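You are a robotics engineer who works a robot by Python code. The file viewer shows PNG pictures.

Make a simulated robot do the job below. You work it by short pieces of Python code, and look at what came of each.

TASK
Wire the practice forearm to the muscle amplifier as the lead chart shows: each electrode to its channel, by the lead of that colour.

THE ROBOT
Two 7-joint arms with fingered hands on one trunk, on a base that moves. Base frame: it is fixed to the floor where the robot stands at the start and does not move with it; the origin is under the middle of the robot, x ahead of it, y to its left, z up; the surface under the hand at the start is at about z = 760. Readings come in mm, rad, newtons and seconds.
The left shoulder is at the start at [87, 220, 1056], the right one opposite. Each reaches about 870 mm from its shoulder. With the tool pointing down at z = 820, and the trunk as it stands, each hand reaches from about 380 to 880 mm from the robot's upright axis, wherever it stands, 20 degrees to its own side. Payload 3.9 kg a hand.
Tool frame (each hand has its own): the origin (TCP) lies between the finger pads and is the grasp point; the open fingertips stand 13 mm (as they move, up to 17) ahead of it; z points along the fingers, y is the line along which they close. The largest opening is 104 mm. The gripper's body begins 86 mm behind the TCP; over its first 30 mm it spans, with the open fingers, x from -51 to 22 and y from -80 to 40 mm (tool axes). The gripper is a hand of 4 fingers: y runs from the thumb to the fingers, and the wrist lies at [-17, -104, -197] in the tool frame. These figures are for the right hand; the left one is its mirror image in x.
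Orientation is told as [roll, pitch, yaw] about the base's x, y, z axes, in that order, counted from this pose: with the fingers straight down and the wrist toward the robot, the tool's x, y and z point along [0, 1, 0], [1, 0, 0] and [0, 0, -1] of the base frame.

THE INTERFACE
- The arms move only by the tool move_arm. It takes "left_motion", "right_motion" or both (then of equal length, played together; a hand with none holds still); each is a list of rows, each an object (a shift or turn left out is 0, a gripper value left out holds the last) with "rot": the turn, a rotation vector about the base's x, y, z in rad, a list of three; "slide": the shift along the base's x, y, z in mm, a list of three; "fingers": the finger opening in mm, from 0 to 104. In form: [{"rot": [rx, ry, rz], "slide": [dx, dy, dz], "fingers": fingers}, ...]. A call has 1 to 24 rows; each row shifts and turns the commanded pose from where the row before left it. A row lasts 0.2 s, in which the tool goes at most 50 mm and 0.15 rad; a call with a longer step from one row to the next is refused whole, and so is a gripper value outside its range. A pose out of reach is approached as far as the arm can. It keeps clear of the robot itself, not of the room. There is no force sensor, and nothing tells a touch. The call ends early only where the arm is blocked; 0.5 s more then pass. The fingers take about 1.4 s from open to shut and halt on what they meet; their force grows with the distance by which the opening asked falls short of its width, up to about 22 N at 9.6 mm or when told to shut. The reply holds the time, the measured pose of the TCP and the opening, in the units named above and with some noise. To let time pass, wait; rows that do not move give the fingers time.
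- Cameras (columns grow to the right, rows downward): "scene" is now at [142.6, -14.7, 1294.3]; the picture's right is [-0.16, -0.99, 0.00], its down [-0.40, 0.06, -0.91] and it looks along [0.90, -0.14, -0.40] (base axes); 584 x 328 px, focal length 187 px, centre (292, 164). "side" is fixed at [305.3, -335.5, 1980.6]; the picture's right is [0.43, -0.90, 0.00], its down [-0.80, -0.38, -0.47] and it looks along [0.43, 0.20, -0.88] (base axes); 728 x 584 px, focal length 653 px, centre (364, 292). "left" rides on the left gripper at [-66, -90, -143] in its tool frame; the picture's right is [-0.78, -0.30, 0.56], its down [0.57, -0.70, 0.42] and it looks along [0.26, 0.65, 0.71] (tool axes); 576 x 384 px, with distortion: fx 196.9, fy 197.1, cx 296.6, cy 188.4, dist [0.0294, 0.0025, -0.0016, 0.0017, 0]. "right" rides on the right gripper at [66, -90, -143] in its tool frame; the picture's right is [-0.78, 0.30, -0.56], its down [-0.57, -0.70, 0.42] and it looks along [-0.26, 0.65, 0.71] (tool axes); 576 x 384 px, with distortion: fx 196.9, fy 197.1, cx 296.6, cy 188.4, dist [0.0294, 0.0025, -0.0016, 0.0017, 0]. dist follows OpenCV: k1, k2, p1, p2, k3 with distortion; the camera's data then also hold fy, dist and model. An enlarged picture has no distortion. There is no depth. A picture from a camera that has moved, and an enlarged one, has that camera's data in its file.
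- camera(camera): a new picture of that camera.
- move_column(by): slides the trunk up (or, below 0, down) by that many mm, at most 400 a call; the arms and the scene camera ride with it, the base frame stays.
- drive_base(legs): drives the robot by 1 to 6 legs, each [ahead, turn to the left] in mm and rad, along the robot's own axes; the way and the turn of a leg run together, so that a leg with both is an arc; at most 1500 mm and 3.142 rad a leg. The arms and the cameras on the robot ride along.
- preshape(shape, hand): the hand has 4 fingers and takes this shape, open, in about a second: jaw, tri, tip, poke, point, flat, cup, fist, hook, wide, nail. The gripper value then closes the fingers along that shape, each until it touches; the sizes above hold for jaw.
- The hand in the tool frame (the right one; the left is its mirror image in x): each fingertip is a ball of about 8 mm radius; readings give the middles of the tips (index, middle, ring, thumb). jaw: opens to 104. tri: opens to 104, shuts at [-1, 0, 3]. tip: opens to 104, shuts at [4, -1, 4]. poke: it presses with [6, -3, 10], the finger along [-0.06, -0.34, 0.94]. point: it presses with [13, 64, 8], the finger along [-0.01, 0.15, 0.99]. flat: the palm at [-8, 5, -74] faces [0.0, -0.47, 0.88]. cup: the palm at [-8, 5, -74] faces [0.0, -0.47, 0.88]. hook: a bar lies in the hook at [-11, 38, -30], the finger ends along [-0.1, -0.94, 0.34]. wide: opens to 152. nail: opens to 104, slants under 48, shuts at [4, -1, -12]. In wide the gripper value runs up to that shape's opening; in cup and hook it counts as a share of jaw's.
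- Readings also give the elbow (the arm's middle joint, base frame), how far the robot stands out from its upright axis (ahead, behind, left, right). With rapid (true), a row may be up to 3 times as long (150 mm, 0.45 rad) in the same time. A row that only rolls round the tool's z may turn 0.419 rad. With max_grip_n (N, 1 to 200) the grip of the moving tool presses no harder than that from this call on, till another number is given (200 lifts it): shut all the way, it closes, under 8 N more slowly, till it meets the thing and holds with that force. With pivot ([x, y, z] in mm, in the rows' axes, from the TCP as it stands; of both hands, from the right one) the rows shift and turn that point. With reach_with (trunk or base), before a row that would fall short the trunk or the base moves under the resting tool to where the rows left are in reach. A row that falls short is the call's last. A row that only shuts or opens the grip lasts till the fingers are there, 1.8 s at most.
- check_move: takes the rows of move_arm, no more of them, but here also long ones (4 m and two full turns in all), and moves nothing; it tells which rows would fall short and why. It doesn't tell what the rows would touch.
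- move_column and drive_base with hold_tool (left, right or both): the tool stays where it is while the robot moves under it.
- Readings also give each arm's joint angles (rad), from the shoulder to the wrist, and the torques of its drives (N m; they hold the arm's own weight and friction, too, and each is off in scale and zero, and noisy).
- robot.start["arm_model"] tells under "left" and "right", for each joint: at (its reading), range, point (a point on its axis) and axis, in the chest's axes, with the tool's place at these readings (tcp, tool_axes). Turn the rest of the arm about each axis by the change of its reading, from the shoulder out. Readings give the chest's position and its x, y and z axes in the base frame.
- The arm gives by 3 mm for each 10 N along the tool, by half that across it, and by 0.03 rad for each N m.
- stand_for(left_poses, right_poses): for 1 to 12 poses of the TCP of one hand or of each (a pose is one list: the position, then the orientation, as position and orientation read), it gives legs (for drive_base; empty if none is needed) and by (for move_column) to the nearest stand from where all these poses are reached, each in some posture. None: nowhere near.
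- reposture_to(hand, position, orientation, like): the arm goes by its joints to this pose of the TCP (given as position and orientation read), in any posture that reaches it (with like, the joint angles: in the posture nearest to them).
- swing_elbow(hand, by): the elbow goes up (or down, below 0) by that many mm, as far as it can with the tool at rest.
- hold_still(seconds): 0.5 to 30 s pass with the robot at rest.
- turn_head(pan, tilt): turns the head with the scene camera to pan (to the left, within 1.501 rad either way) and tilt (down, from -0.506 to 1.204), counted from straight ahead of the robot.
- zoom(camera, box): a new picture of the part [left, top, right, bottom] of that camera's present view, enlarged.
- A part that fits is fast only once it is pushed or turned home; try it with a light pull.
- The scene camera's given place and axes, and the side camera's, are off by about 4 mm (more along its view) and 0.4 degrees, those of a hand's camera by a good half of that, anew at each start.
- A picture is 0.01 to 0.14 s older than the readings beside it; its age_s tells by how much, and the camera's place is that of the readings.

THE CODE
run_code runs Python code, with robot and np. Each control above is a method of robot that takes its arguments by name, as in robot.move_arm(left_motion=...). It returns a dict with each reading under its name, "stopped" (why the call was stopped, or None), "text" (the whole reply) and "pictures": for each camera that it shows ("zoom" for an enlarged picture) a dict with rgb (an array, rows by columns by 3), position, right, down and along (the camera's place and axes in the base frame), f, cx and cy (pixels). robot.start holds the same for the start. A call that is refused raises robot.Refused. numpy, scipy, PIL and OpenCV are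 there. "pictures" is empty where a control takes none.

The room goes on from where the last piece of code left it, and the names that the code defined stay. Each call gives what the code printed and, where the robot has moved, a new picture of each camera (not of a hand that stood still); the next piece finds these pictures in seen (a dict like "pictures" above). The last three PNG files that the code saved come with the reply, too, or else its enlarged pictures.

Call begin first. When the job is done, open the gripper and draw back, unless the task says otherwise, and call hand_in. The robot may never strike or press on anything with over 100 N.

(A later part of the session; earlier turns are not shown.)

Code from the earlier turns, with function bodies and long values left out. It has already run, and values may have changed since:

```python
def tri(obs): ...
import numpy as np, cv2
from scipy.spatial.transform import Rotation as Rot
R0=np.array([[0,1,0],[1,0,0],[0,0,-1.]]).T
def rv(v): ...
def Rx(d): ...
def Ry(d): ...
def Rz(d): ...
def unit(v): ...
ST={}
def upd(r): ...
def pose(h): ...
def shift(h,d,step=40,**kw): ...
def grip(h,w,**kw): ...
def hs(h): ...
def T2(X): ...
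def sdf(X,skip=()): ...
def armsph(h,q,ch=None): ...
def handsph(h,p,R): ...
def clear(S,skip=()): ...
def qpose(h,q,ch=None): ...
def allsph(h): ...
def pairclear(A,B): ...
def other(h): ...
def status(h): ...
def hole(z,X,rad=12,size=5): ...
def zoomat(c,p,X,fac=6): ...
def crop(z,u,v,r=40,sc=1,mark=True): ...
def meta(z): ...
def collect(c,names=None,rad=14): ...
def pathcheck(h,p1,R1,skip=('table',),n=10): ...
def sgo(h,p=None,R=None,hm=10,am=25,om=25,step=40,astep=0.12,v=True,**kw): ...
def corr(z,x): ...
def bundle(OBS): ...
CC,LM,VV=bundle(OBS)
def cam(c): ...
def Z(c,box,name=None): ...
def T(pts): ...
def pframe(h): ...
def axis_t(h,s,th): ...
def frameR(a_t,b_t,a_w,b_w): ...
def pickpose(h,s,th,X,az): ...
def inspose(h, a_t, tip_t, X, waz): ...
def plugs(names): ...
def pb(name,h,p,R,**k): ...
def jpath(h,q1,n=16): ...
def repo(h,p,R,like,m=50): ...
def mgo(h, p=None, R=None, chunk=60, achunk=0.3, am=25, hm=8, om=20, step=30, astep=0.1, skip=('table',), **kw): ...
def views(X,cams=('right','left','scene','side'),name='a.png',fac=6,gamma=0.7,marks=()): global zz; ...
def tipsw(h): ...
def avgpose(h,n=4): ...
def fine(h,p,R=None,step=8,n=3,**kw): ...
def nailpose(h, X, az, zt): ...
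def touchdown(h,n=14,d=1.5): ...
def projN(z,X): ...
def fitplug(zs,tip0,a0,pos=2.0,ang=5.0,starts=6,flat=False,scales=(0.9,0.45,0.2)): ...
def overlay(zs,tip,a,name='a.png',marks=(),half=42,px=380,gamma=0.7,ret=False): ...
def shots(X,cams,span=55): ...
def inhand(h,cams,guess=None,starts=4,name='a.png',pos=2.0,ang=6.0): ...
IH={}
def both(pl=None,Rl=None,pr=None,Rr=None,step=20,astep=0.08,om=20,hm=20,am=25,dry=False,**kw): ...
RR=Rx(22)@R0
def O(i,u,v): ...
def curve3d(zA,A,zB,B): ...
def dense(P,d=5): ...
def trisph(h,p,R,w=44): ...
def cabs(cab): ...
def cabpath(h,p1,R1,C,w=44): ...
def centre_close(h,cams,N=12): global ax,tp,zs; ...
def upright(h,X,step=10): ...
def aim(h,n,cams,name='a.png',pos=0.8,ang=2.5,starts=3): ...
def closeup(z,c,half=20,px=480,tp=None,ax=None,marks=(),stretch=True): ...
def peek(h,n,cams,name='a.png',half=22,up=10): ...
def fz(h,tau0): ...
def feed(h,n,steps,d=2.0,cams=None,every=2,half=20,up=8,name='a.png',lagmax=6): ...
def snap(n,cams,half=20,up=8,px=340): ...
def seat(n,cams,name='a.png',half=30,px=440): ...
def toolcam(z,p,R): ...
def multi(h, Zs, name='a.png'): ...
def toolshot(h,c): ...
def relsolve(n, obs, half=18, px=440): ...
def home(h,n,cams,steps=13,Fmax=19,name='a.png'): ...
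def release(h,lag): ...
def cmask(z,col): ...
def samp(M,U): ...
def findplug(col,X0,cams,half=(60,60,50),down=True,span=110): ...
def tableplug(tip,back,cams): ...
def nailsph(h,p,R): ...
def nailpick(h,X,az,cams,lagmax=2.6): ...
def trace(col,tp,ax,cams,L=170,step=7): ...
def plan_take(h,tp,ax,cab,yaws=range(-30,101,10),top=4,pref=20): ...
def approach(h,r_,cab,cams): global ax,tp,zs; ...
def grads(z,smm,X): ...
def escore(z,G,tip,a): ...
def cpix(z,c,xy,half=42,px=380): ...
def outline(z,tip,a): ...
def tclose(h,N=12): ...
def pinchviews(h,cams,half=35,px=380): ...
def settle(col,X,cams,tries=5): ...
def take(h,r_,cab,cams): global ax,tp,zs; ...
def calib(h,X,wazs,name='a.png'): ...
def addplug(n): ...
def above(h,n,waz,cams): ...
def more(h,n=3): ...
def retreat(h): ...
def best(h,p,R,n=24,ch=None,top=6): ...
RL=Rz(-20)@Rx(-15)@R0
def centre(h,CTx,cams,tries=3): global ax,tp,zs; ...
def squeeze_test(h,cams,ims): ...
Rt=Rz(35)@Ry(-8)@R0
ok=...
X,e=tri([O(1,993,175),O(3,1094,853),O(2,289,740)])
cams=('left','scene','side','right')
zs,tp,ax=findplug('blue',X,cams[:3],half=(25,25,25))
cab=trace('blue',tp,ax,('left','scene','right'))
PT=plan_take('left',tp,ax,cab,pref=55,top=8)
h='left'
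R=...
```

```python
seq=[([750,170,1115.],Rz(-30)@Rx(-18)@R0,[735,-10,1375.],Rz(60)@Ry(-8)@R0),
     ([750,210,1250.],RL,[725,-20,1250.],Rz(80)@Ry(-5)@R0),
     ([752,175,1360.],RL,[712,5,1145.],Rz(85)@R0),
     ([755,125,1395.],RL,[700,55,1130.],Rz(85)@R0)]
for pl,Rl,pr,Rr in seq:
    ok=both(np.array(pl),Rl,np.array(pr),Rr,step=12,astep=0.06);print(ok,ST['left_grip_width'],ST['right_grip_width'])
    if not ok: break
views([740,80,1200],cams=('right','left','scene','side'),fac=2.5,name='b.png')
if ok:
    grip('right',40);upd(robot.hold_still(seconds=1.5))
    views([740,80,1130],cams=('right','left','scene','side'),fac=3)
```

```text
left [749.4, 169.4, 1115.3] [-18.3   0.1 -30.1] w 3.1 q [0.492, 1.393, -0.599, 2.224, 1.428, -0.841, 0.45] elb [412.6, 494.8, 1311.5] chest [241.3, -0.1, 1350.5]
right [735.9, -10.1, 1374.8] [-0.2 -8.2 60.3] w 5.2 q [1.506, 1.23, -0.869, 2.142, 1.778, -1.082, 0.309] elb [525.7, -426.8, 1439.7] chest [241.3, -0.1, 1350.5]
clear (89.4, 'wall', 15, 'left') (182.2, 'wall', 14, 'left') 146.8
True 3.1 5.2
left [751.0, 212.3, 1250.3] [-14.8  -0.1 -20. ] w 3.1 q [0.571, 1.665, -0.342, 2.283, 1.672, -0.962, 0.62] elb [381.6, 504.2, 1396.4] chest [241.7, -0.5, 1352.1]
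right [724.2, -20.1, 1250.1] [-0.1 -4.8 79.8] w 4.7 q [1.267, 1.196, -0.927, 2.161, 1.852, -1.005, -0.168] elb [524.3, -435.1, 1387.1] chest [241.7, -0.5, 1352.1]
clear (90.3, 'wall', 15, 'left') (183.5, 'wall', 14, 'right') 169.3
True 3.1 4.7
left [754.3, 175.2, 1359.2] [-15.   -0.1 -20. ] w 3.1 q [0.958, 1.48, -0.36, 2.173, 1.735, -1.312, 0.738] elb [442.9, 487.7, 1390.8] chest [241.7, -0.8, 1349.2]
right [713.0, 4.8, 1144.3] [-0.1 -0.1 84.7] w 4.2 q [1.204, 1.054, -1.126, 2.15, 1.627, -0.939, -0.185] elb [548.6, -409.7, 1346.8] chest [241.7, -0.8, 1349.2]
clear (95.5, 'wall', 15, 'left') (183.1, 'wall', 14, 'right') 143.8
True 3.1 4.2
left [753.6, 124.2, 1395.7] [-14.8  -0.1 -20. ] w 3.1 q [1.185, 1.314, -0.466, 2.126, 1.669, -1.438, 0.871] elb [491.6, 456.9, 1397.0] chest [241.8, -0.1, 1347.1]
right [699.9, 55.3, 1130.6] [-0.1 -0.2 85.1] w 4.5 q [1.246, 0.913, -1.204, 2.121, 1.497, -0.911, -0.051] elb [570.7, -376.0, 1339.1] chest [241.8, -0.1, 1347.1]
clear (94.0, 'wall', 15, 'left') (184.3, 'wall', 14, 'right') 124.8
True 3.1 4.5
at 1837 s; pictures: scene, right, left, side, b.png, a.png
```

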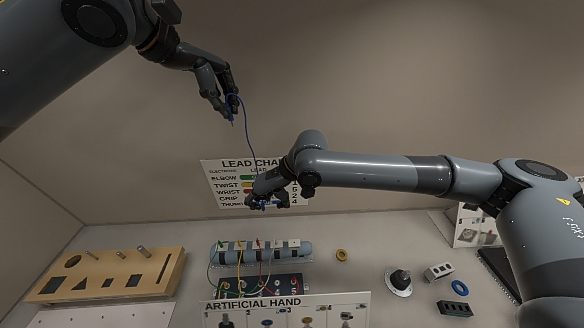

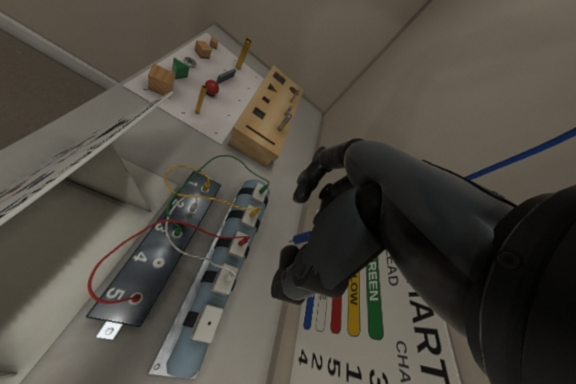

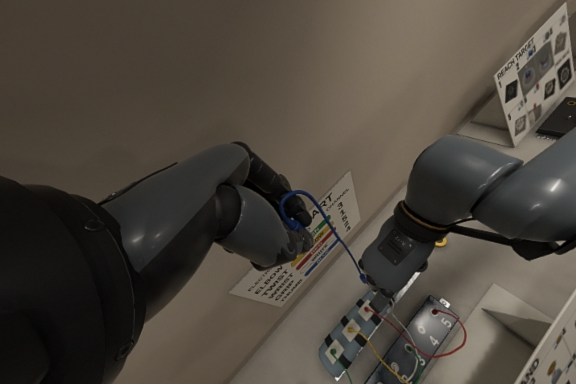

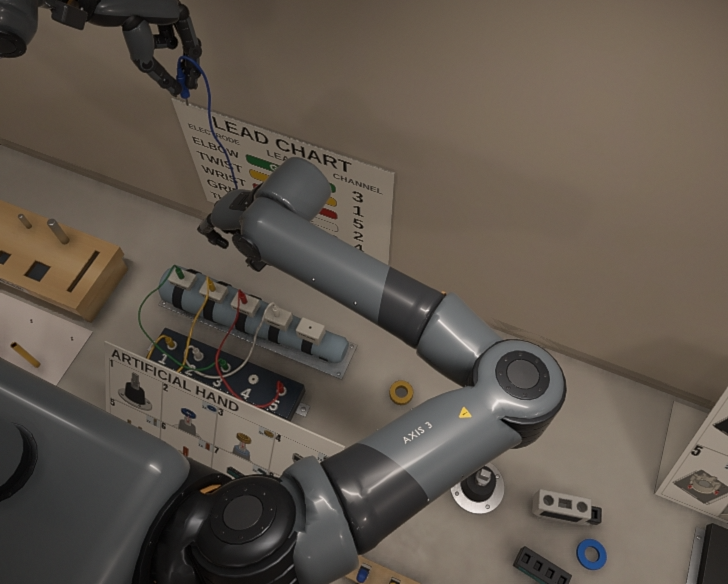

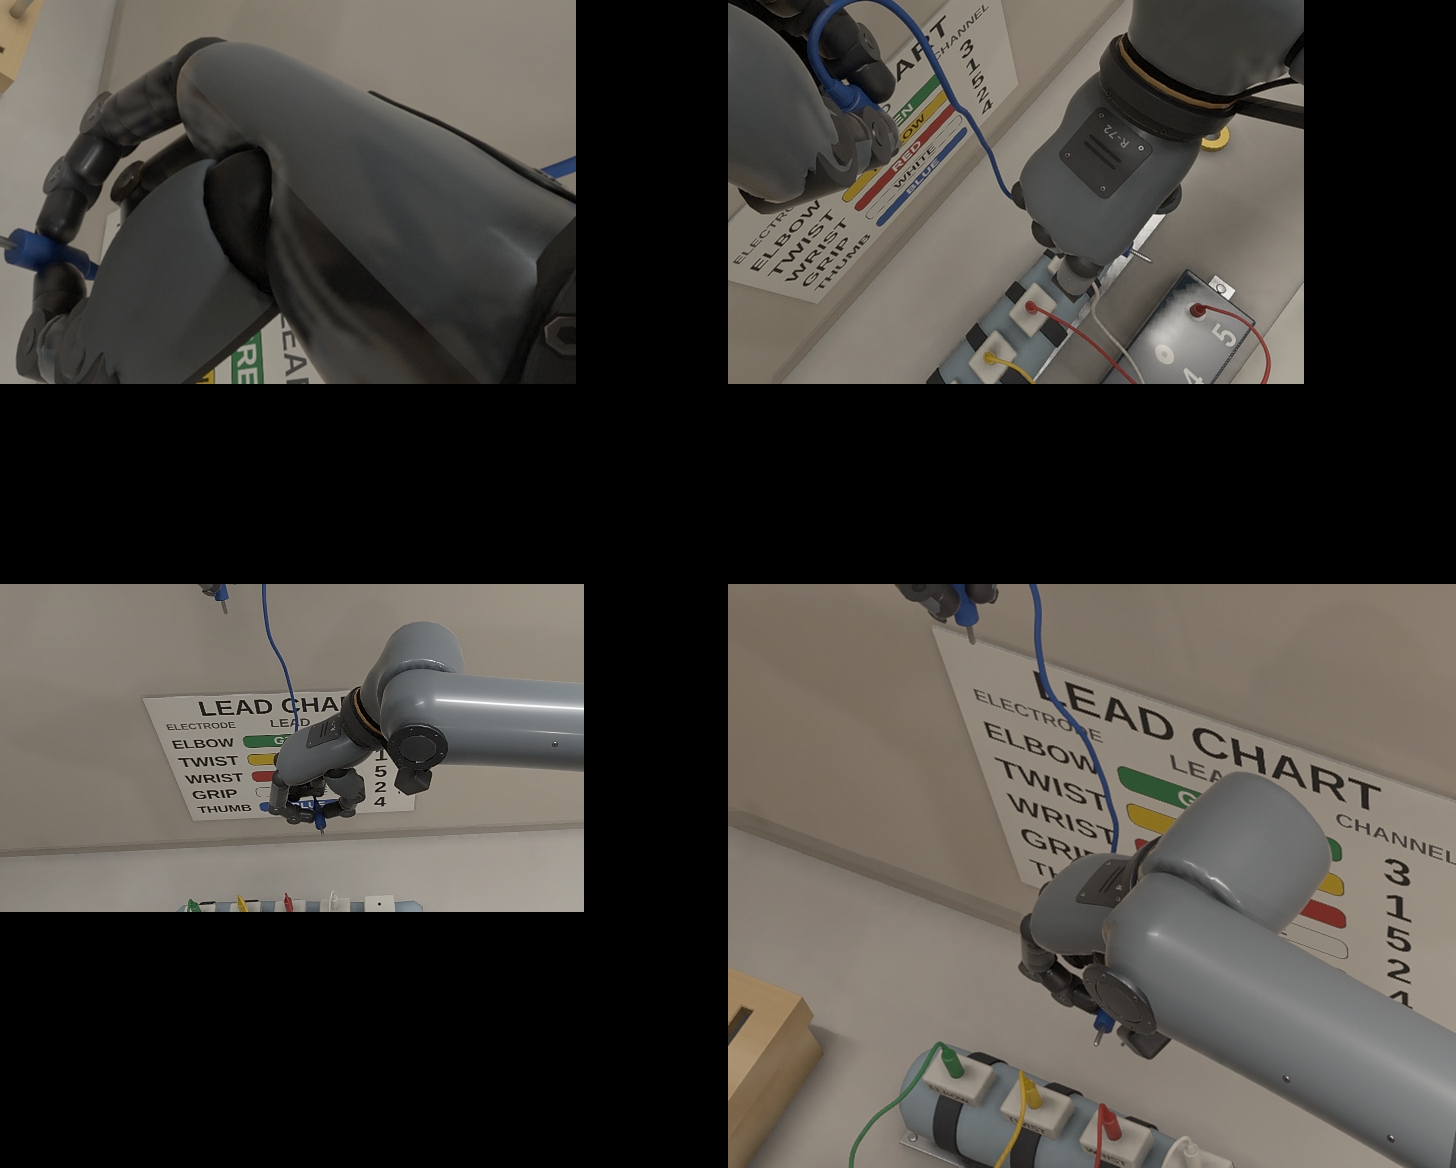

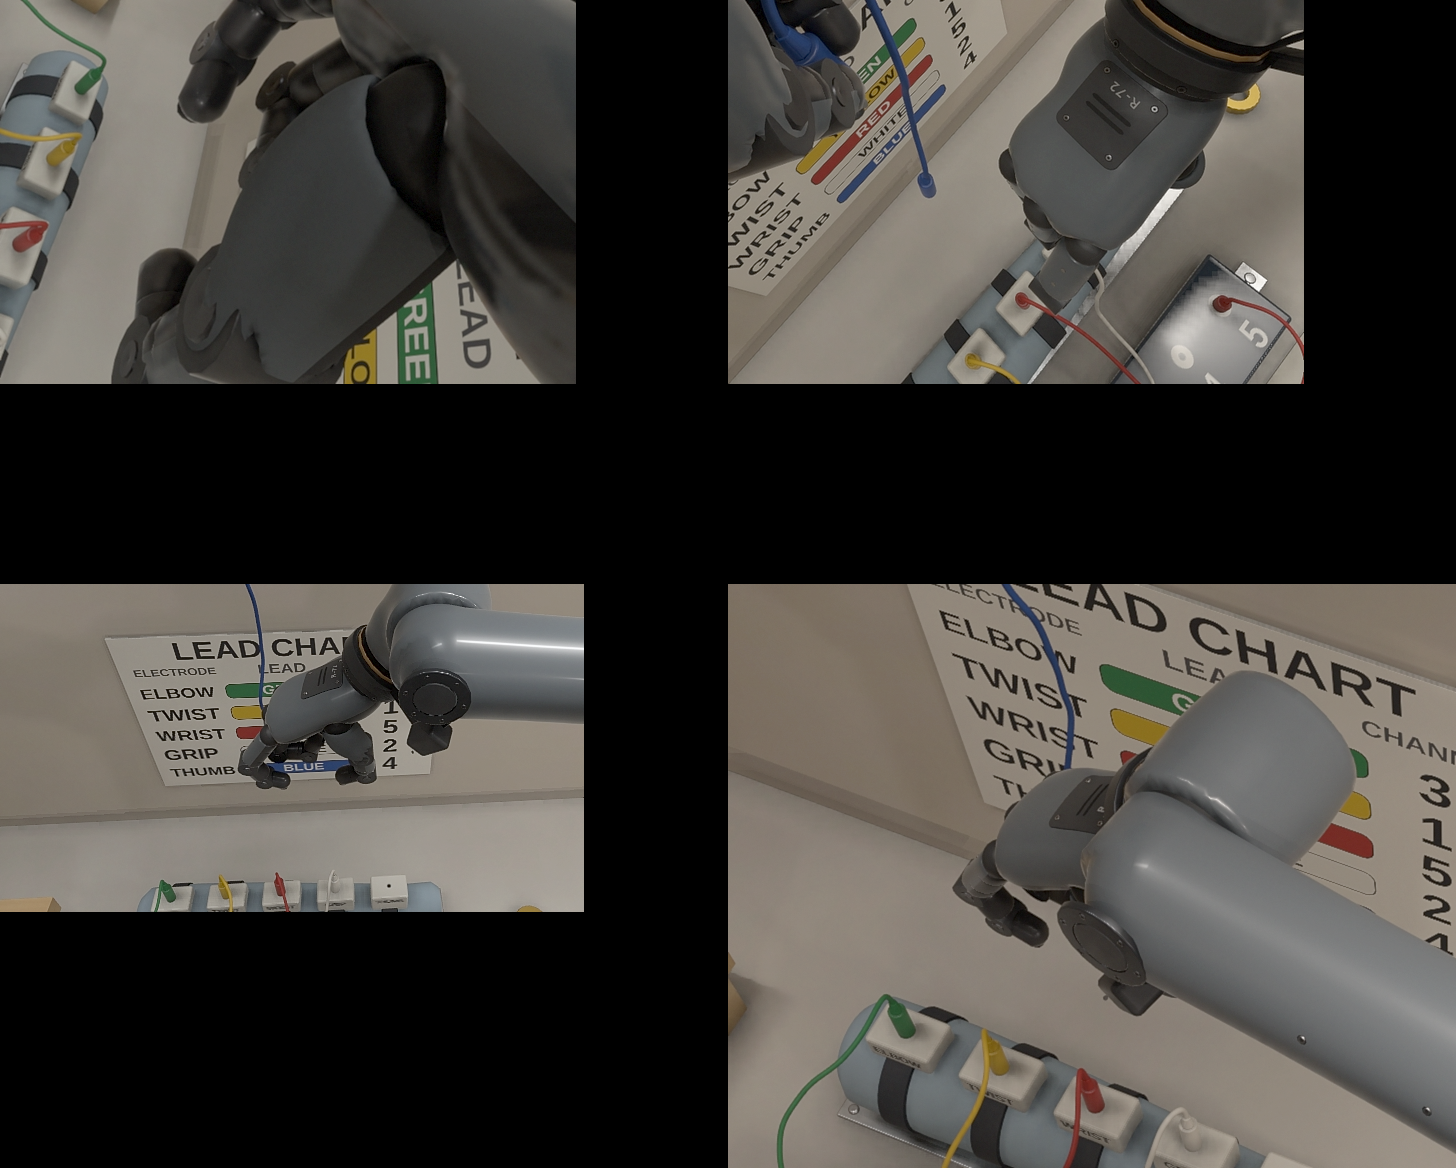

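```python
shift('right',[-10,-70,0],step=12)
mgo('right',np.array([730,-110,1090.]),RR,chunk=120,achunk=0.6)
upd(robot.preshape(shape='tri',hand='right'));grip('right',44)
shift('left',[-35,0,5],step=3);upd(robot.hold_still(seconds=30));upd(robot.hold_still(seconds=10));print(ST['left_grip_width'],np.array(ST['left_fingertips'])[[0,1,3]].tolist())
views([725,90,1075],cams=('right','left','scene','side'),fac=4)
```

```text
right [731.1, -110.4, 1087.8] [22.2  0.  -0.1] w 40.3 q [0.595, 1.347, -1.007, 2.41, 0.536, -0.901, 1.595] elb [429.1, -489.0, 1301.4] chest [240.5, 0.5, 1352.3]
right hand (147.4, 'wall', 2) arm (155.1, 'card', 13) other arm 257.9
3.1 [[-6.7, 5.7, 2.2], [11.1, 6.3, 3.5], [0.0, -12.2, 2.7]]
at 1894 s; pictures: scene, right, left, side, a.png
```

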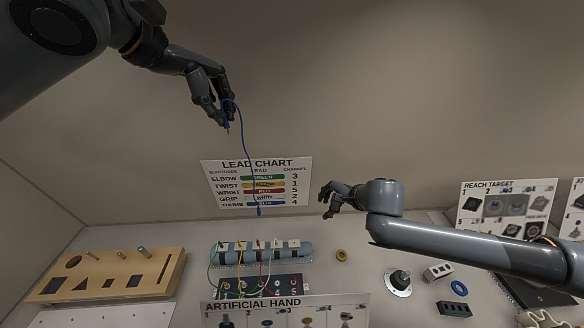

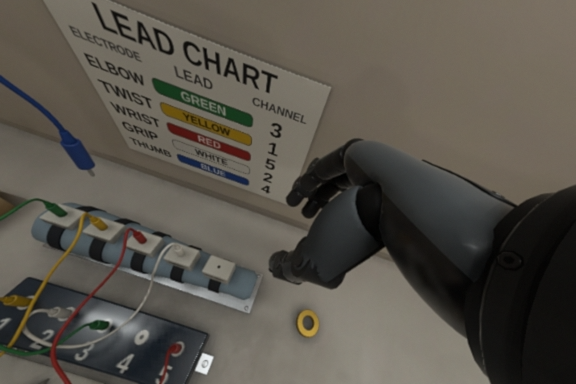

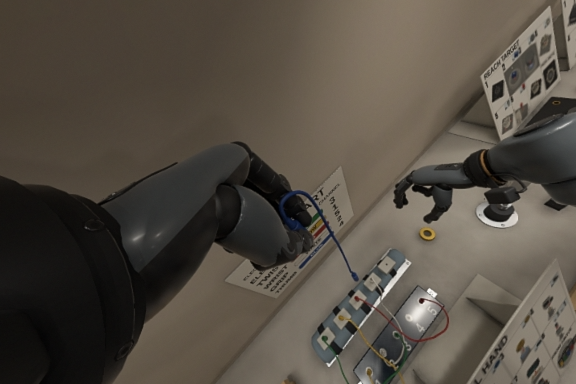

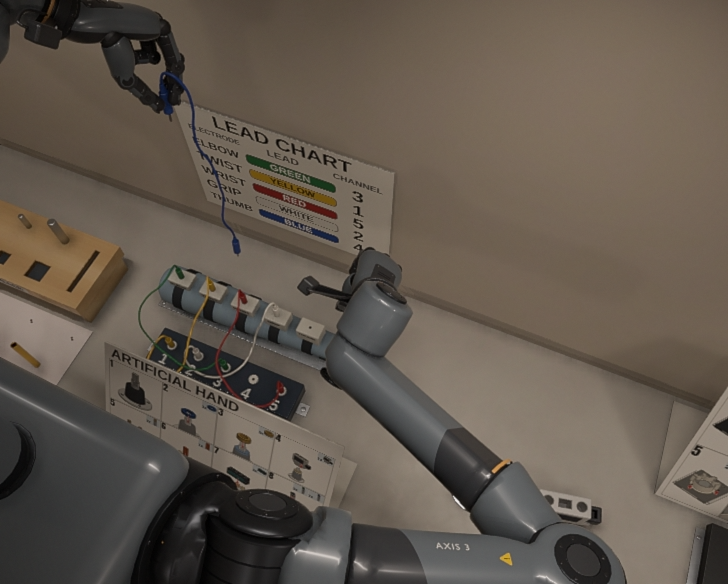

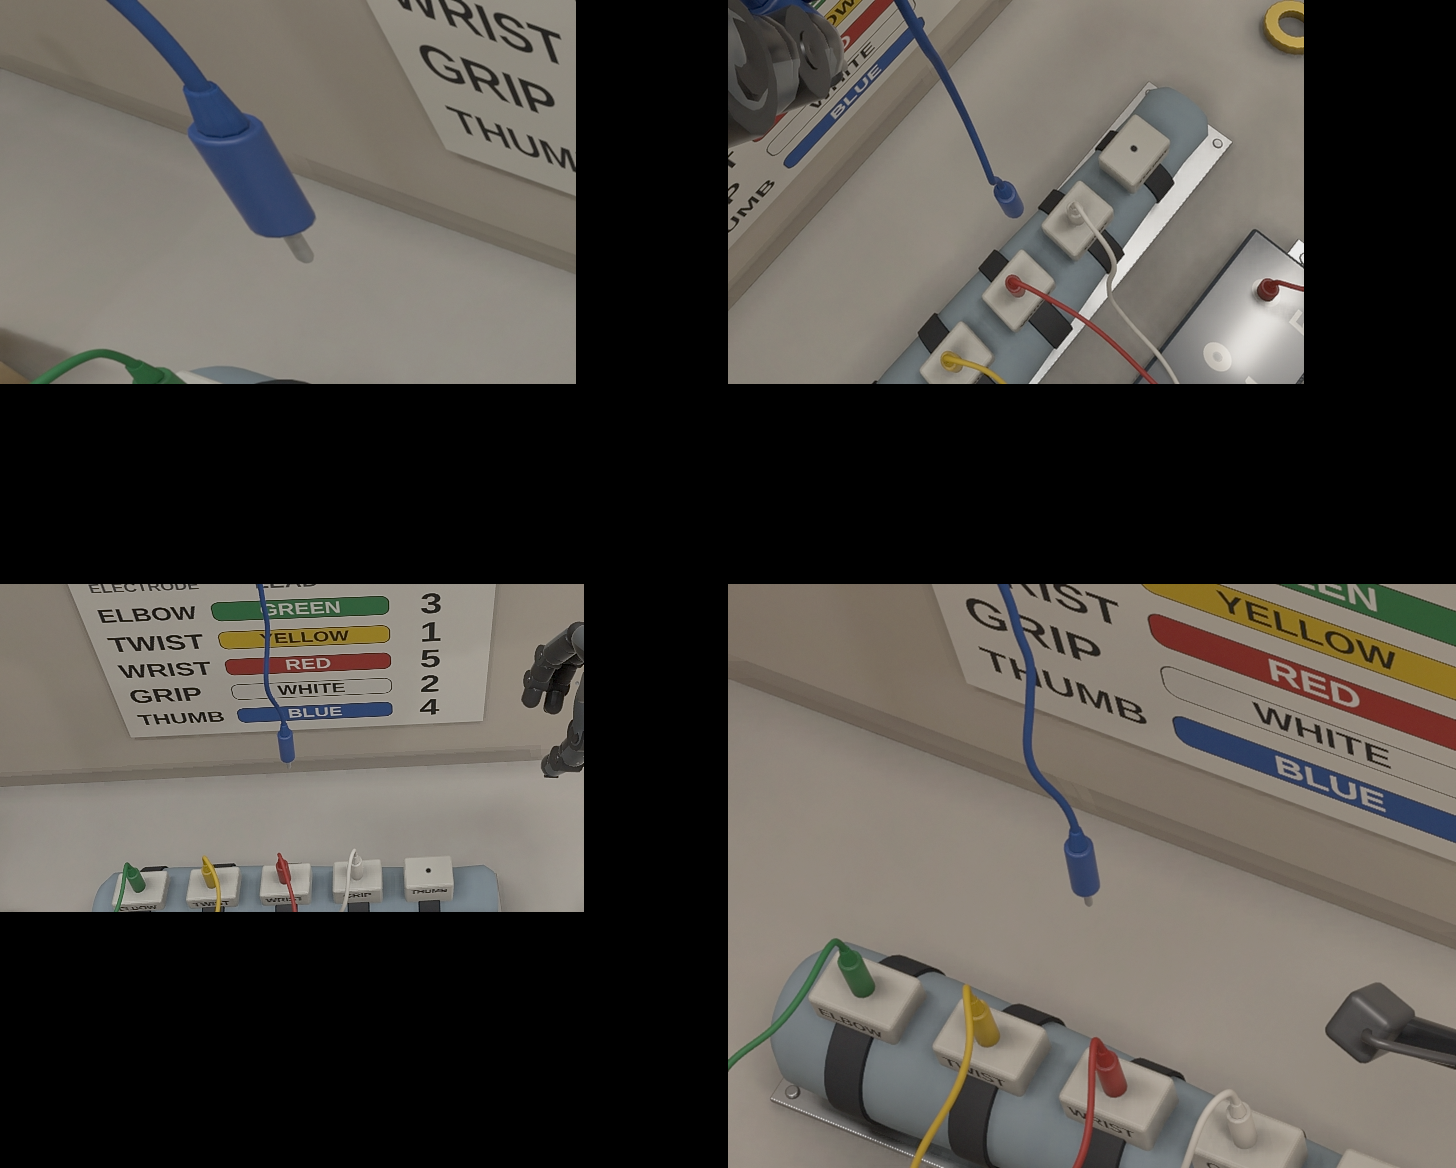

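```python
X,e=tri([O(0,252,178),O(3,1082,870),O(2,287,749)]);print(X,e)
settle('blue',X,('side',))
cams=('right','scene','side','left');zs,tp,ax=findplug('blue',X,cams[:3],half=(25,25,25));cab=trace('blue',tp,ax,cams[:3]);PT=plan_take('right',tp,ax,cab,pref=60,top=10)
```

```text
[ 723.85   93.66 1077.87] [0.96, 0.4, 1.35]
swing [0.09 0.14]
found blue [ 723.35   95.35 1050.46] [-0.08  0.03 -1.  ] 50.2 [81, 74, 76]
score 6.2 cable 14.5 yaw 60 tx -15 ty -5 env 108 other 156 [19.82 -3.88 59.67] [ 0.82 -0.46 -0.34] True
score 6.0 cable 14.1 yaw 50 tx -15 ty -5 env 112 other 153 [19.58 -3.06 49.75] [ 0.73 -0.6  -0.33] True
score 6.0 cable 14.5 yaw 70 tx -15 ty -5 env 106 other 159 [19.92 -4.72 69.59] [ 0.89 -0.3  -0.34] True
score 5.8 cable 13.0 yaw 40 tx -15 ty -5 env 117 other 150 [19.21 -2.3  39.83] [ 0.62 -0.72 -0.33] True
score 5.8 cable 14.5 yaw 80 tx -15 ty -5 env 84 other 160 [19.87 -5.57 79.53] [ 0.93 -0.14 -0.34] True
score 5.6 cable 11.6 yaw 30 tx -15 ty -5 env 124 other 146 [18.7  -1.61 29.9 ] [ 0.48 -0.82 -0.32] True
score 5.6 cable 13.7 yaw 90 tx -15 ty -5 env 61 other 162 [19.67 -6.4  89.48] [ 0.94  0.03 -0.33] True
score 5.4 cable 10.1 yaw 20 tx -15 ty -5 env 132 other 142 [18.09 -1.02 19.95] [ 0.33 -0.89 -0.31] True
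score 5.2 cable 8.4 yaw 10 tx -15 ty -5 env 136 other 138 [17.38 -0.54  9.98] [ 0.17 -0.94 -0.3 ] True
score 4.3 cable 9.2 yaw 0 tx -15 ty -12 env 142 other 150 [16.61 -6.96 -0.19] [ 0.03 -0.96 -0.28] True
at 1897 s; pictures: scene, side, b.png
```

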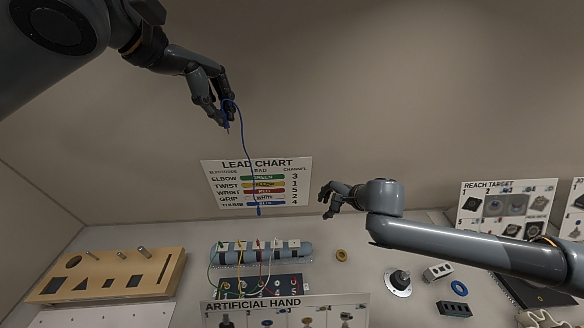

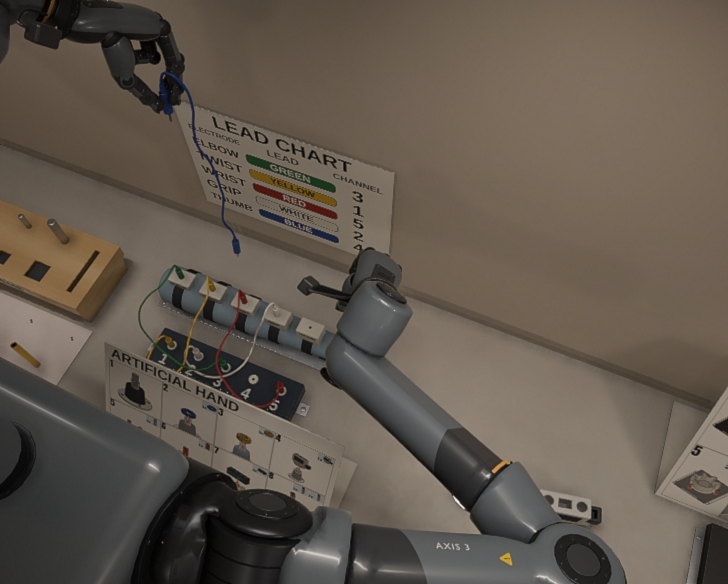

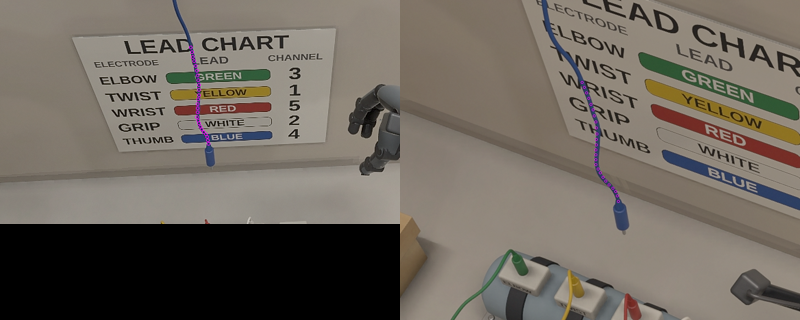

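```python
h='right'
if approach(h,PT[2],cab,cams):
    p,R=avgpose(h,2);c_=tp-30*ax;Rn=Rot.from_rotvec(np.radians(4)*R[:,1]).as_matrix()@R
    if (Rn.T@ax)[0]<(R.T@ax)[0]: Rn=Rot.from_rotvec(-np.radians(4)*R[:,1]).as_matrix()@R
    CTR=np.array([-1.2,2.5,3.5]);fine(h,c_-Rn@CTR,Rn,step=3);upd(robot.hold_still(seconds=3))
    if centre(h,CTR,cams):
        ims=overlay(zs,tp,ax,marks=tipsw(h)[[0,1,3]],ret=True);tclose(h);squeeze_test(h,cams,ims)
print(ST['left_grip_width'])
```

```text
cable clearance on the way 64.0
right [791.8, 71.6, 1060.4] [20.  -4.5 69.8] w 43.9 q [1.126, 0.649, -1.138, 1.527, 1.792, -0.895, -0.253] elb [588.5, -320.0, 1281.6] chest [240.2, 0.2, 1351.8]
right hand (40.6, 'wall', 27) arm (66.5, 'wall', 14) other arm 157.1
[ 723.22   95.5  1051.43] [-0.08  0.03 -1.  ] [70, 68, 76, 5]
[ 723.     95.08 1051.21] [-0.08  0.03 -1.  ] [70, 71, 65, 5] pinch point off [1.19 0.84 2.53] [-0.26 -0.08  0.96]
right [726.3, 91.0, 1086.6] [19.9 -4.5 69.2] w 43.9 q [1.15, 0.768, -1.211, 1.852, 1.651, -0.789, 0.045] elb [581.5, -350.9, 1295.8] chest [240.4, 0.8, 1349.7]
off [-0.44 -1.76 -0.48] [-0.18 -0.09  0.98] [69, 76, 45, 3]
right 2.3 [[6.4, 6.5, 4.2], [-11.0, 7.7, 3.5], [-0.4, -8.9, 2.0]]
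1.8 [[7.1, 6.0, 3.3], [-11.0, 7.7, 3.5], [0.1, -10.2, 2.6]]
1.1 [[7.1, 6.5, 3.6], [-11.0, 7.7, 3.5], [0.1, -10.2, 2.6]]
3.1
at 1922 s; pictures: scene, right, left, side, a.png
```

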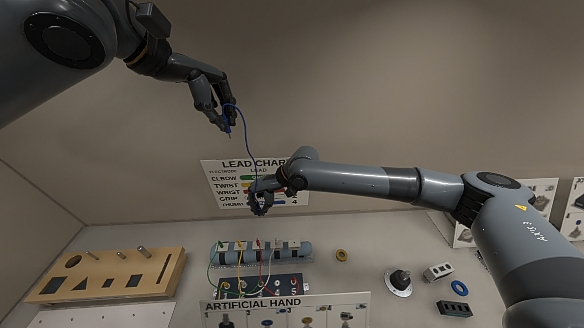

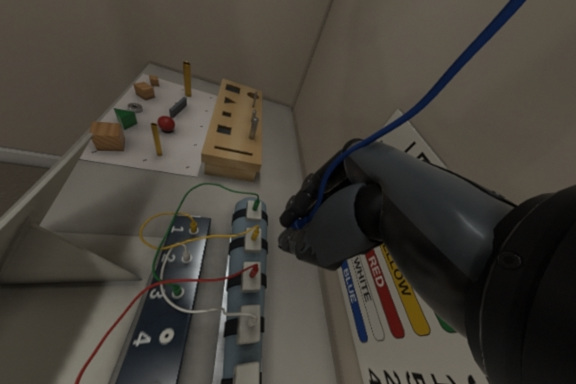

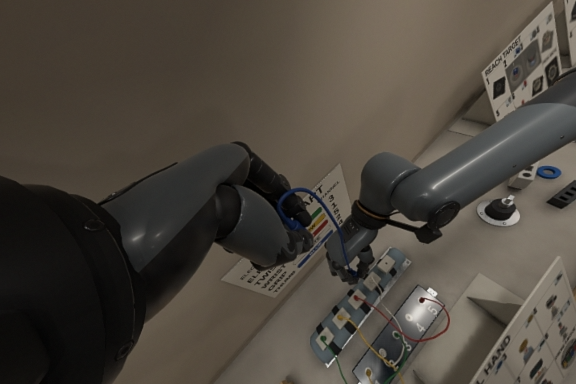

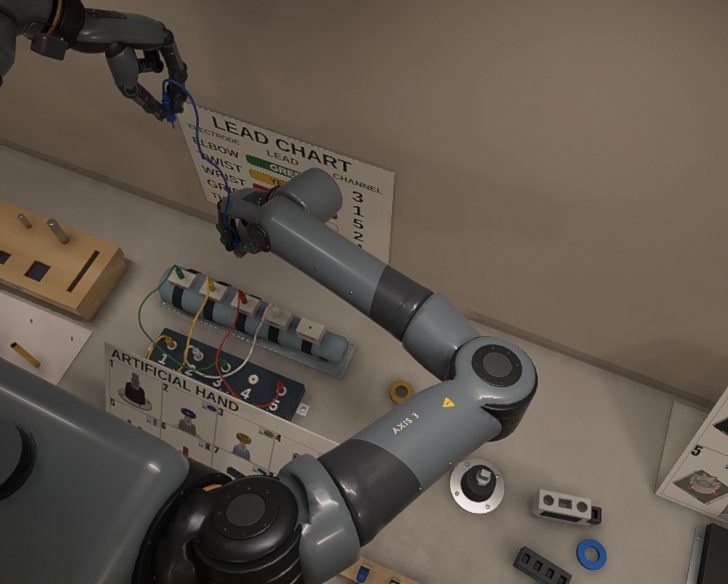

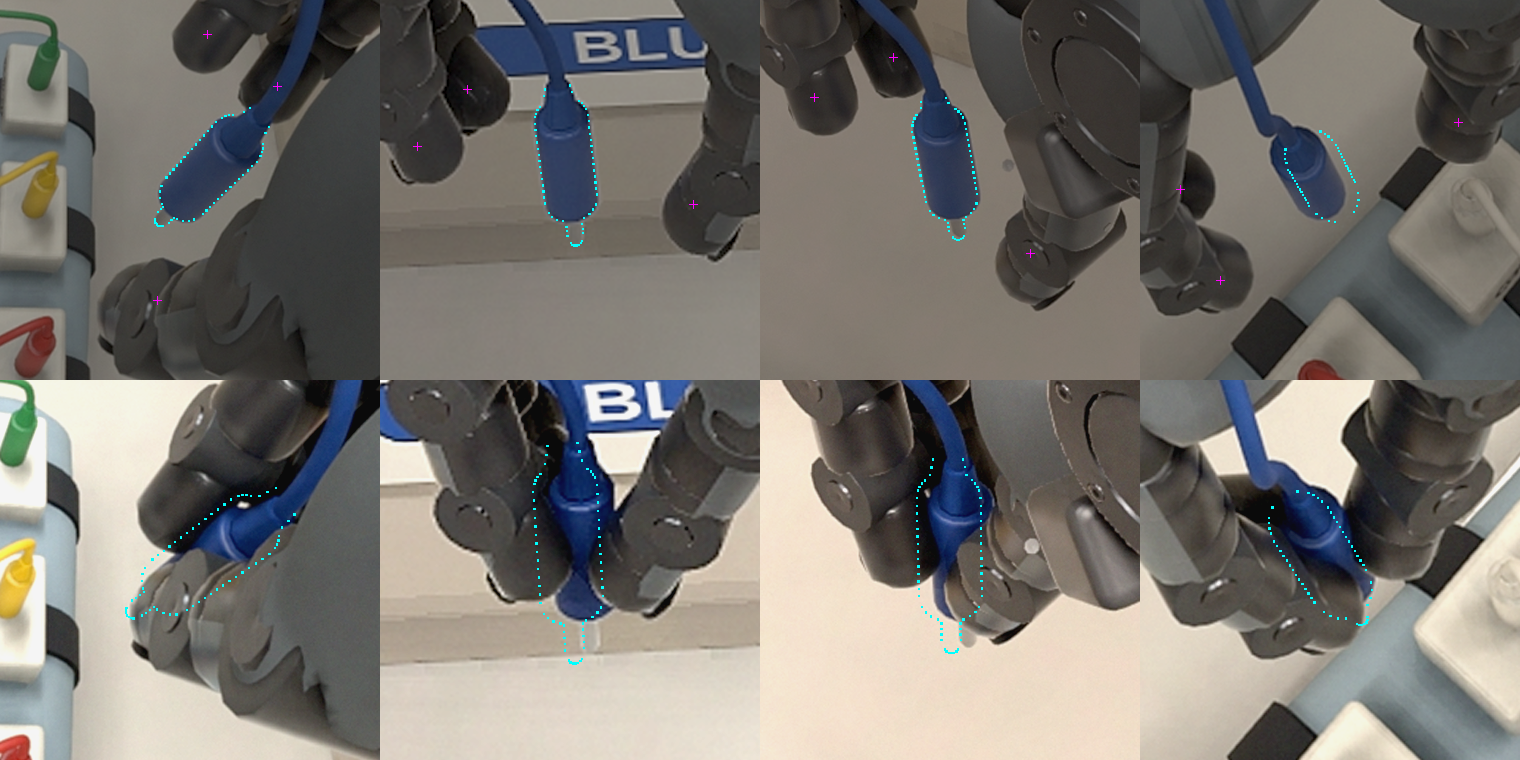

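```python
upd(robot.turn_head(pan=0.0,tilt=1.0))
dn=np.array([0,0,-1.])
cr=trace('red',LM['wrist']+[0,0,-14],dn,('scene','side','right','left'),L=360);print(np.array(cr)[::4].round(0))
for hh,nn,ws in (('right','thumb',(-70,-95,-110)),('left','4',(30,40,50,60)),('left','thumb',(80,95,110)),('right','4',(-30,-40,-50,-60))):
    t,a=IH[hh]
    for waz in ws:
        p_,R_=inspose(hh,a,t,LM[nn]-[0,0,16],waz);A=trisph(hh,p_,R_,26);cr_=np.array(cr)
        dc=(np.linalg.norm(A[:,None,:3]-cr_[None],axis=2)-A[:,3:4]).min()
        pc=pathcheck(hh,p_,R_,skip=('table','amp','electrodes','arm'))
        print(hh,nn,waz,clear(trisph(hh,p_,R_,3),('amp','table','electrodes','arm')),clear(A,('amp','table','electrodes','arm')),'red cable %.0f'%dc,pc[1],pc[3])
```

```text
[[727. 121. 897.]
 [716. 116. 922.]
 [697. 107. 910.]
 [672. 101. 899.]
 [645.  98. 902.]
 [617.  96. 905.]
 [590.  91. 903.]
 [573.  74. 890.]
 [564.  58. 872.]
 [559.  53. 846.]
 [556.  48. 819.]
 [552.  42. 792.]
 [548.  37. 764.]]
right thumb -70 (39.1, 'pluggrip', 13) (28.9, 'pluggrip', 7) red cable 96 (110.5, 'wall', 14) [ 0.84  0.69 -1.23  1.47  1.85 -0.85 -1.2 ]
right thumb -95 (38.4, 'pluggrip', 2) (28.2, 'pluggrip', 2) red cable 95 (87.3, 'card', 10) [ 0.86  0.85 -1.45  1.73  1.4  -0.39 -0.42]
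right thumb -110 (37.1, 'pluggrip', 2) (28.1, 'pluggrip', 2) red cable 97 (38.0, 'card', 10) [ 0.69  0.85 -1.39  1.79  0.71 -0.39  0.28]
left 4 30 (11.0, 'plug5', 13) (11.0, 'plug5', 13) red cable 1 (49.8, 'card', 7) [ 0.62  0.55 -1.12  1.45  1.62 -1.34 -1.69]
left 4 40 (12.6, 'plug5', 13) (12.6, 'plug5', 13) red cable -2 (47.0, 'card', 8) [ 0.57  0.61 -1.11  1.53  1.62 -1.22 -1.57]
left 4 50 (13.4, 'plug3', 19) (11.6, 'plug3', 19) red cable 0 (39.9, 'card', 8) [ 0.52  0.67 -1.1   1.61  1.6  -1.09 -1.44]
left 4 60 (8.7, 'plug3', 19) (5.4, 'plug3', 19) red cable -3 (32.3, 'card', 9) [ 0.48  0.73 -1.11  1.69  1.57 -0.94 -1.29]
left thumb 80 (13.8, 'pluggrip', 19) (7.6, 'pluggrip', 19) red cable 67 (93.4, 'card', 7) [ 0.72  0.62 -1.13  1.55  1.53 -0.79 -0.87]
left thumb 95 (15.1, 'pluggrip', 19) (9.3, 'pluggrip', 19) red cable 59 (77.5, 'card', 8) [ 0.71  0.71 -1.26  1.69  1.22 -0.55 -0.38]
left thumb 110 (21.0, 'pluggrip', 19) (17.2, 'pluggrip', 19) red cable 58 (41.0, 'card', 9) [ 0.62  0.72 -1.29  1.74  0.68 -0.5   0.23]
right 4 -30 (11.5, 'plug3', 13) (11.5, 'plug3', 13) red cable 1 (73.2, 'card', 7) [ 0.86  0.37 -1.39  1.29  1.82 -1.14 -1.63]
right 4 -40 (14.5, 'plug3', 13) (14.5, 'plug3', 13) red cable 4 (65.5, 'card', 7) [ 0.83  0.45 -1.4   1.4   1.8  -1.   -1.49]
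right 4 -50 (10.8, 'plug5', 19) (8.2, 'plug5', 19) red cable 8 (57.0, 'card', 8) [ 0.8   0.52 -1.42  1.5   1.76 -0.85 -1.33]
right 4 -60 (7.1, 'plug5', 19) (3.0, 'plug5', 19) red cable 13 (46.1, 'card', 9) [ 0.79  0.59 -1.46  1.59  1.68 -0.69 -1.13]
at 1923 s; pictures: scene, side, b.png
```

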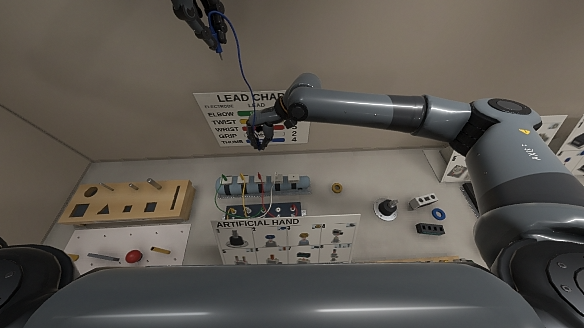

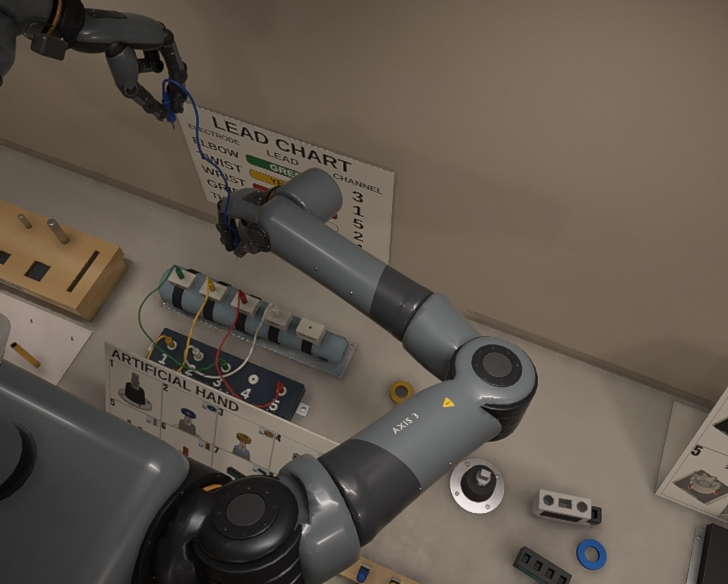

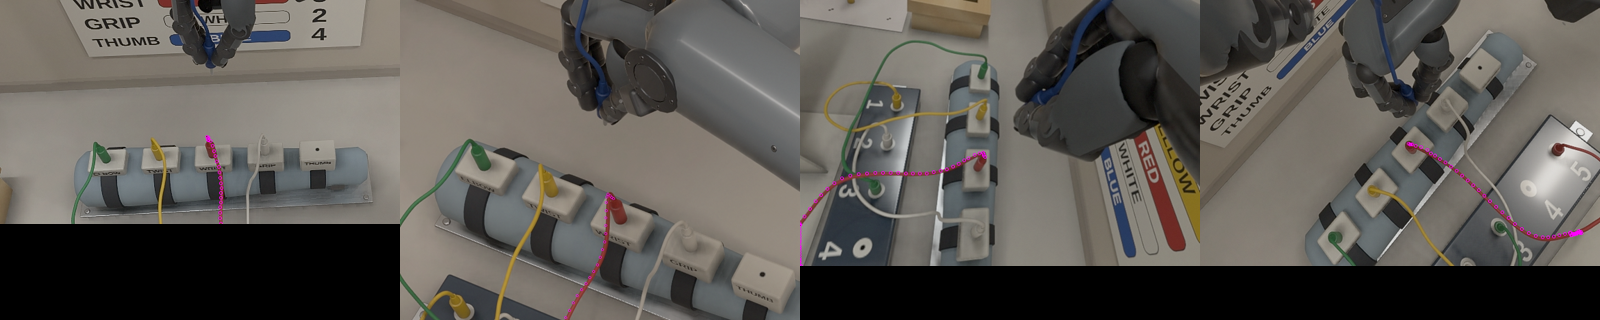

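```python
t,a=IH['left'];Xc=LM['thumb']+[10,0,125]
print(both(np.array([735,150,1270.]),Rz(-55)@Rx(-8)@R0,np.array([750,-60,1085.]),Rz(70)@Ry(-12)@R0,step=14,astep=0.07))
print(both(*inspose('left',a,t,Xc+[0,20,60],105),np.array([790,-190,1030.]),Rz(72)@Ry(-22)@R0,step=14,astep=0.07))
print(ST['left_grip_width'],ST['right_grip_width'])
mgo('right',np.array([795,-205,1005.]),Rz(72)@Ry(-22)@R0)
calib('left',Xc,[145,125,105])
```

```text
left [735.3, 150.3, 1270.3] [ -7.9   0.2 -55.1] w 3.1 q [0.829, 1.33, -0.398, 2.162, 1.819, -1.286, 0.084] elb [460.4, 477.1, 1341.0] chest [241.3, -0.8, 1347.8]
right [750.1, -59.9, 1085.2] [ -0.3 -12.4  70.1] w 1.2 q [0.984, 1.269, -1.189, 2.171, 1.522, -0.532, -0.199] elb [492.6, -461.5, 1331.4] chest [241.3, -0.8, 1347.8]
clear (105.4, 'wall', 15, 'left') (157.7, 'wall', 14, 'right') 140.0
True
left [739.3, 1.7, 1076.9] [ -1.7  -7.5 -65.5] w 3.1 q [0.719, 0.916, -0.901, 2.142, 1.115, -0.913, 0.073] elb [500.3, 413.0, 1228.3] chest [241.2, -1.0, 1347.8]
right [791.0, -191.7, 1029.3] [  0.5 -21.8  71.6] w 1.2 q [0.637, 1.279, -0.845, 1.756, 2.293, -0.728, -1.199] elb [449.3, -475.6, 1292.3] chest [241.2, -1.0, 1347.8]
clear (89.1, 'wall', 15, 'right') (136.9, 'wall', 14, 'right') 131.4
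True
3.1 1.2
right [795.0, -203.2, 1004.7] [  0.  -21.9  72.4] w 1.2 q [0.6, 1.227, -0.826, 1.67, 2.3, -0.768, -1.285] elb [448.3, -475.2, 1275.4] chest [240.9, 1.1, 1347.1]
right hand (84.5, 'wall', 15) arm (130.8, 'wall', 14) other arm 151.3
left [739.0, -19.8, 1018.2] [ -2.2  -7.2 -25.6] w 3.1 q [0.476, 0.609, -1.011, 2.086, 0.176, -1.178, 0.894] elb [466.2, 356.9, 1134.0] chest [241.7, -0.3, 1346.5]
left hand (117.5, 'pluggrip', 16) arm (52.2, 'card', 7) other arm 124.0
left [740.5, -18.9, 1016.9] [ -1.3  -7.6 -45.7] w 3.1 q [0.56, 0.744, -1.009, 2.087, 0.504, -0.951, 0.553] elb [479.8, 385.0, 1167.8] chest [240.4, 0.4, 1347.5]
left hand (114.0, 'pluggrip', 16) arm (87.7, 'card', 8) other arm 119.9
left [743.1, -17.7, 1016.8] [ -1.8  -7.4 -65.9] w 3.1 q [0.73, 0.848, -1.061, 2.025, 1.007, -0.784, 0.084] elb [506.2, 396.9, 1217.9] chest [241.8, 0.1, 1349.0]
left hand (112.4, 'pluggrip', 16) arm (137.8, 'card', 8) other arm 120.6
left tool tip [ 4.47 -3.98 34.11] axis [-0.0, -0.108, 0.994] res [(0.1, 0.3, 64), (0.7, -1.0, 48), (0.6, 0.7, 14)]
left tool tip [ 4.75 -4.21 34.31] axis [-0.008, -0.101, 0.995] res [(0.3, 0.5, 65), (0.7, -1.0, 48), (0.5, 0.6, 14)]
3.1 [[-6.7, 5.7, 2.2], [11.1, 6.3, 3.5], [0.0, -12.2, 2.7]]
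at 1936 s; pictures: scene, right, left, side, a.png
```

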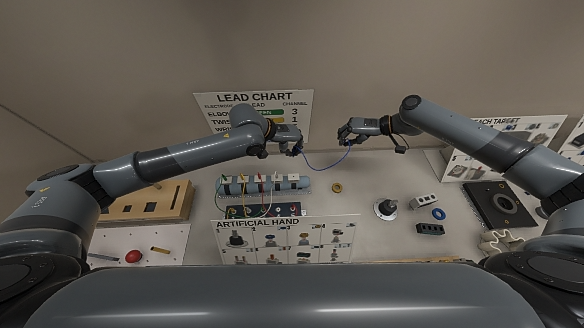

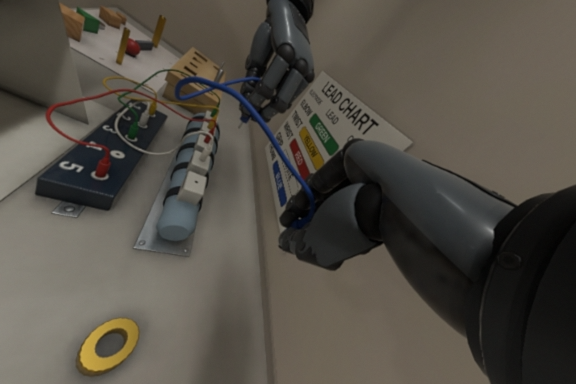

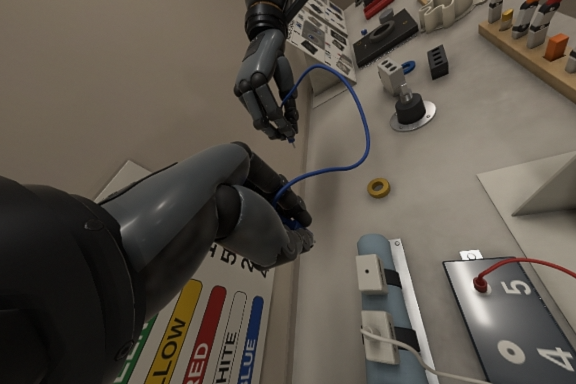

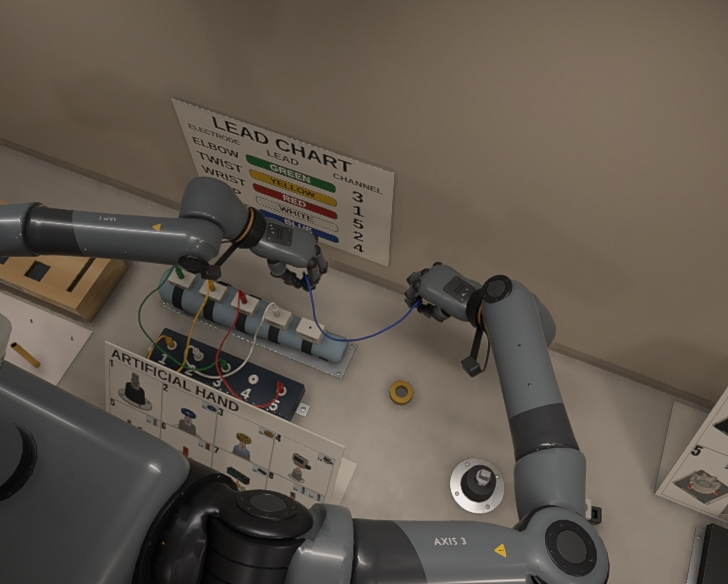

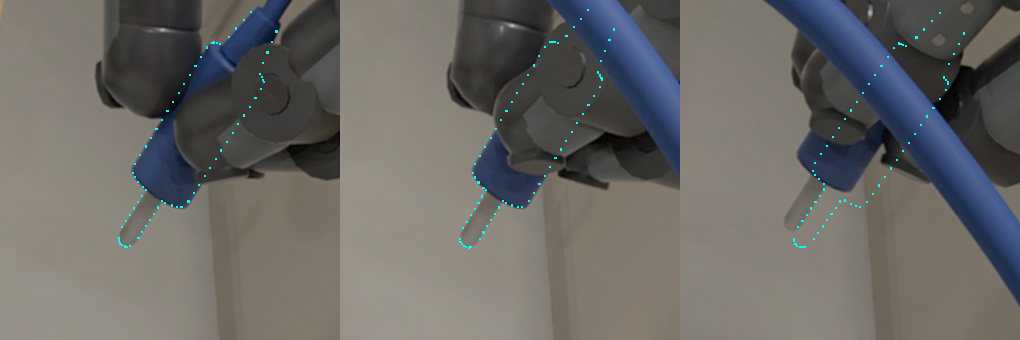

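```python
IH['left']=(np.array([2.5,-2.5,33.5]),unit([0,-0.105,1]))
mgo('right',np.array([795,-205,1000.]),Rz(72)@Ry(-30)@R0)
calib('left',Xc,[70,100,140]);mgo('left',*inspose('left',IH['left'][1],IH['left'][0],Xc,108))
```

```text
right [795.4, -204.5, 997.9] [  0.1 -30.1  71.6] w 1.2 q [0.489, 1.152, -0.703, 1.569, 2.431, -0.833, -1.471] elb [439.0, -468.0, 1247.1] chest [241.7, -0.0, 1349.0]
right hand (87.1, 'wall', 13) arm (132.6, 'wall', 14) other arm 125.7
left [740.1, -16.0, 1018.0] [   0.    -6.2 -103.4] w 3.1 q [0.916, 0.752, -1.026, 1.751, 1.714, -1.051, -0.874] elb [550.0, 366.2, 1238.1] chest [241.7, -0.2, 1349.0]
left hand (76.7, 'wall', 27) arm (103.3, 'wall', 14) other arm 124.6
left [738.9, -18.7, 1019.5] [  0.1  -6.2 -73.4] w 3.1 q [0.813, 0.864, -1.108, 2.007, 1.145, -0.778, -0.072] elb [522.2, 399.4, 1233.5] chest [241.8, -0.0, 1348.7]
left hand (115.2, 'pluggrip', 16) arm (155.7, 'card', 8) other arm 126.7
left [741.0, -21.0, 1016.4] [ -0.3  -5.8 -32.9] w 3.1 q [0.56, 0.67, -1.058, 2.08, 0.293, -1.121, 0.819] elb [483.8, 365.2, 1159.4] chest [241.8, -0.3, 1348.7]
left hand (116.0, 'pluggrip', 16) arm (73.3, 'card', 7) other arm 124.2
left tool tip [ 2.76 -4.37 34.08] axis [0.034, -0.122, 0.992] res [(0.8, 0.1, 35), (1.2, -0.3, 31), (0.5, 0.2, 54)]
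left tool tip [ 2.79 -4.49 34.05] axis [0.036, -0.126, 0.991] res [(0.7, 0.1, 36), (1.1, -0.1, 32), (0.5, 0.1, 53)]
3.1 [[-6.7, 5.7, 2.2], [11.1, 6.3, 3.5], [-0.7, -10.9, 2.4]]
left [742.1, -19.5, 1018.5] [ -1.8  -7.6 -62.5] w 3.1 q [0.742, 0.855, -1.096, 2.042, 0.915, -0.768, 0.211] elb [510.1, 400.1, 1219.1] chest [242.3, -0.1, 1348.3]
left hand (114.8, 'pluggrip', 16) arm (135.5, 'card', 8) other arm 124.3
at 1946 s; pictures: scene, right, left, side, a.png
```

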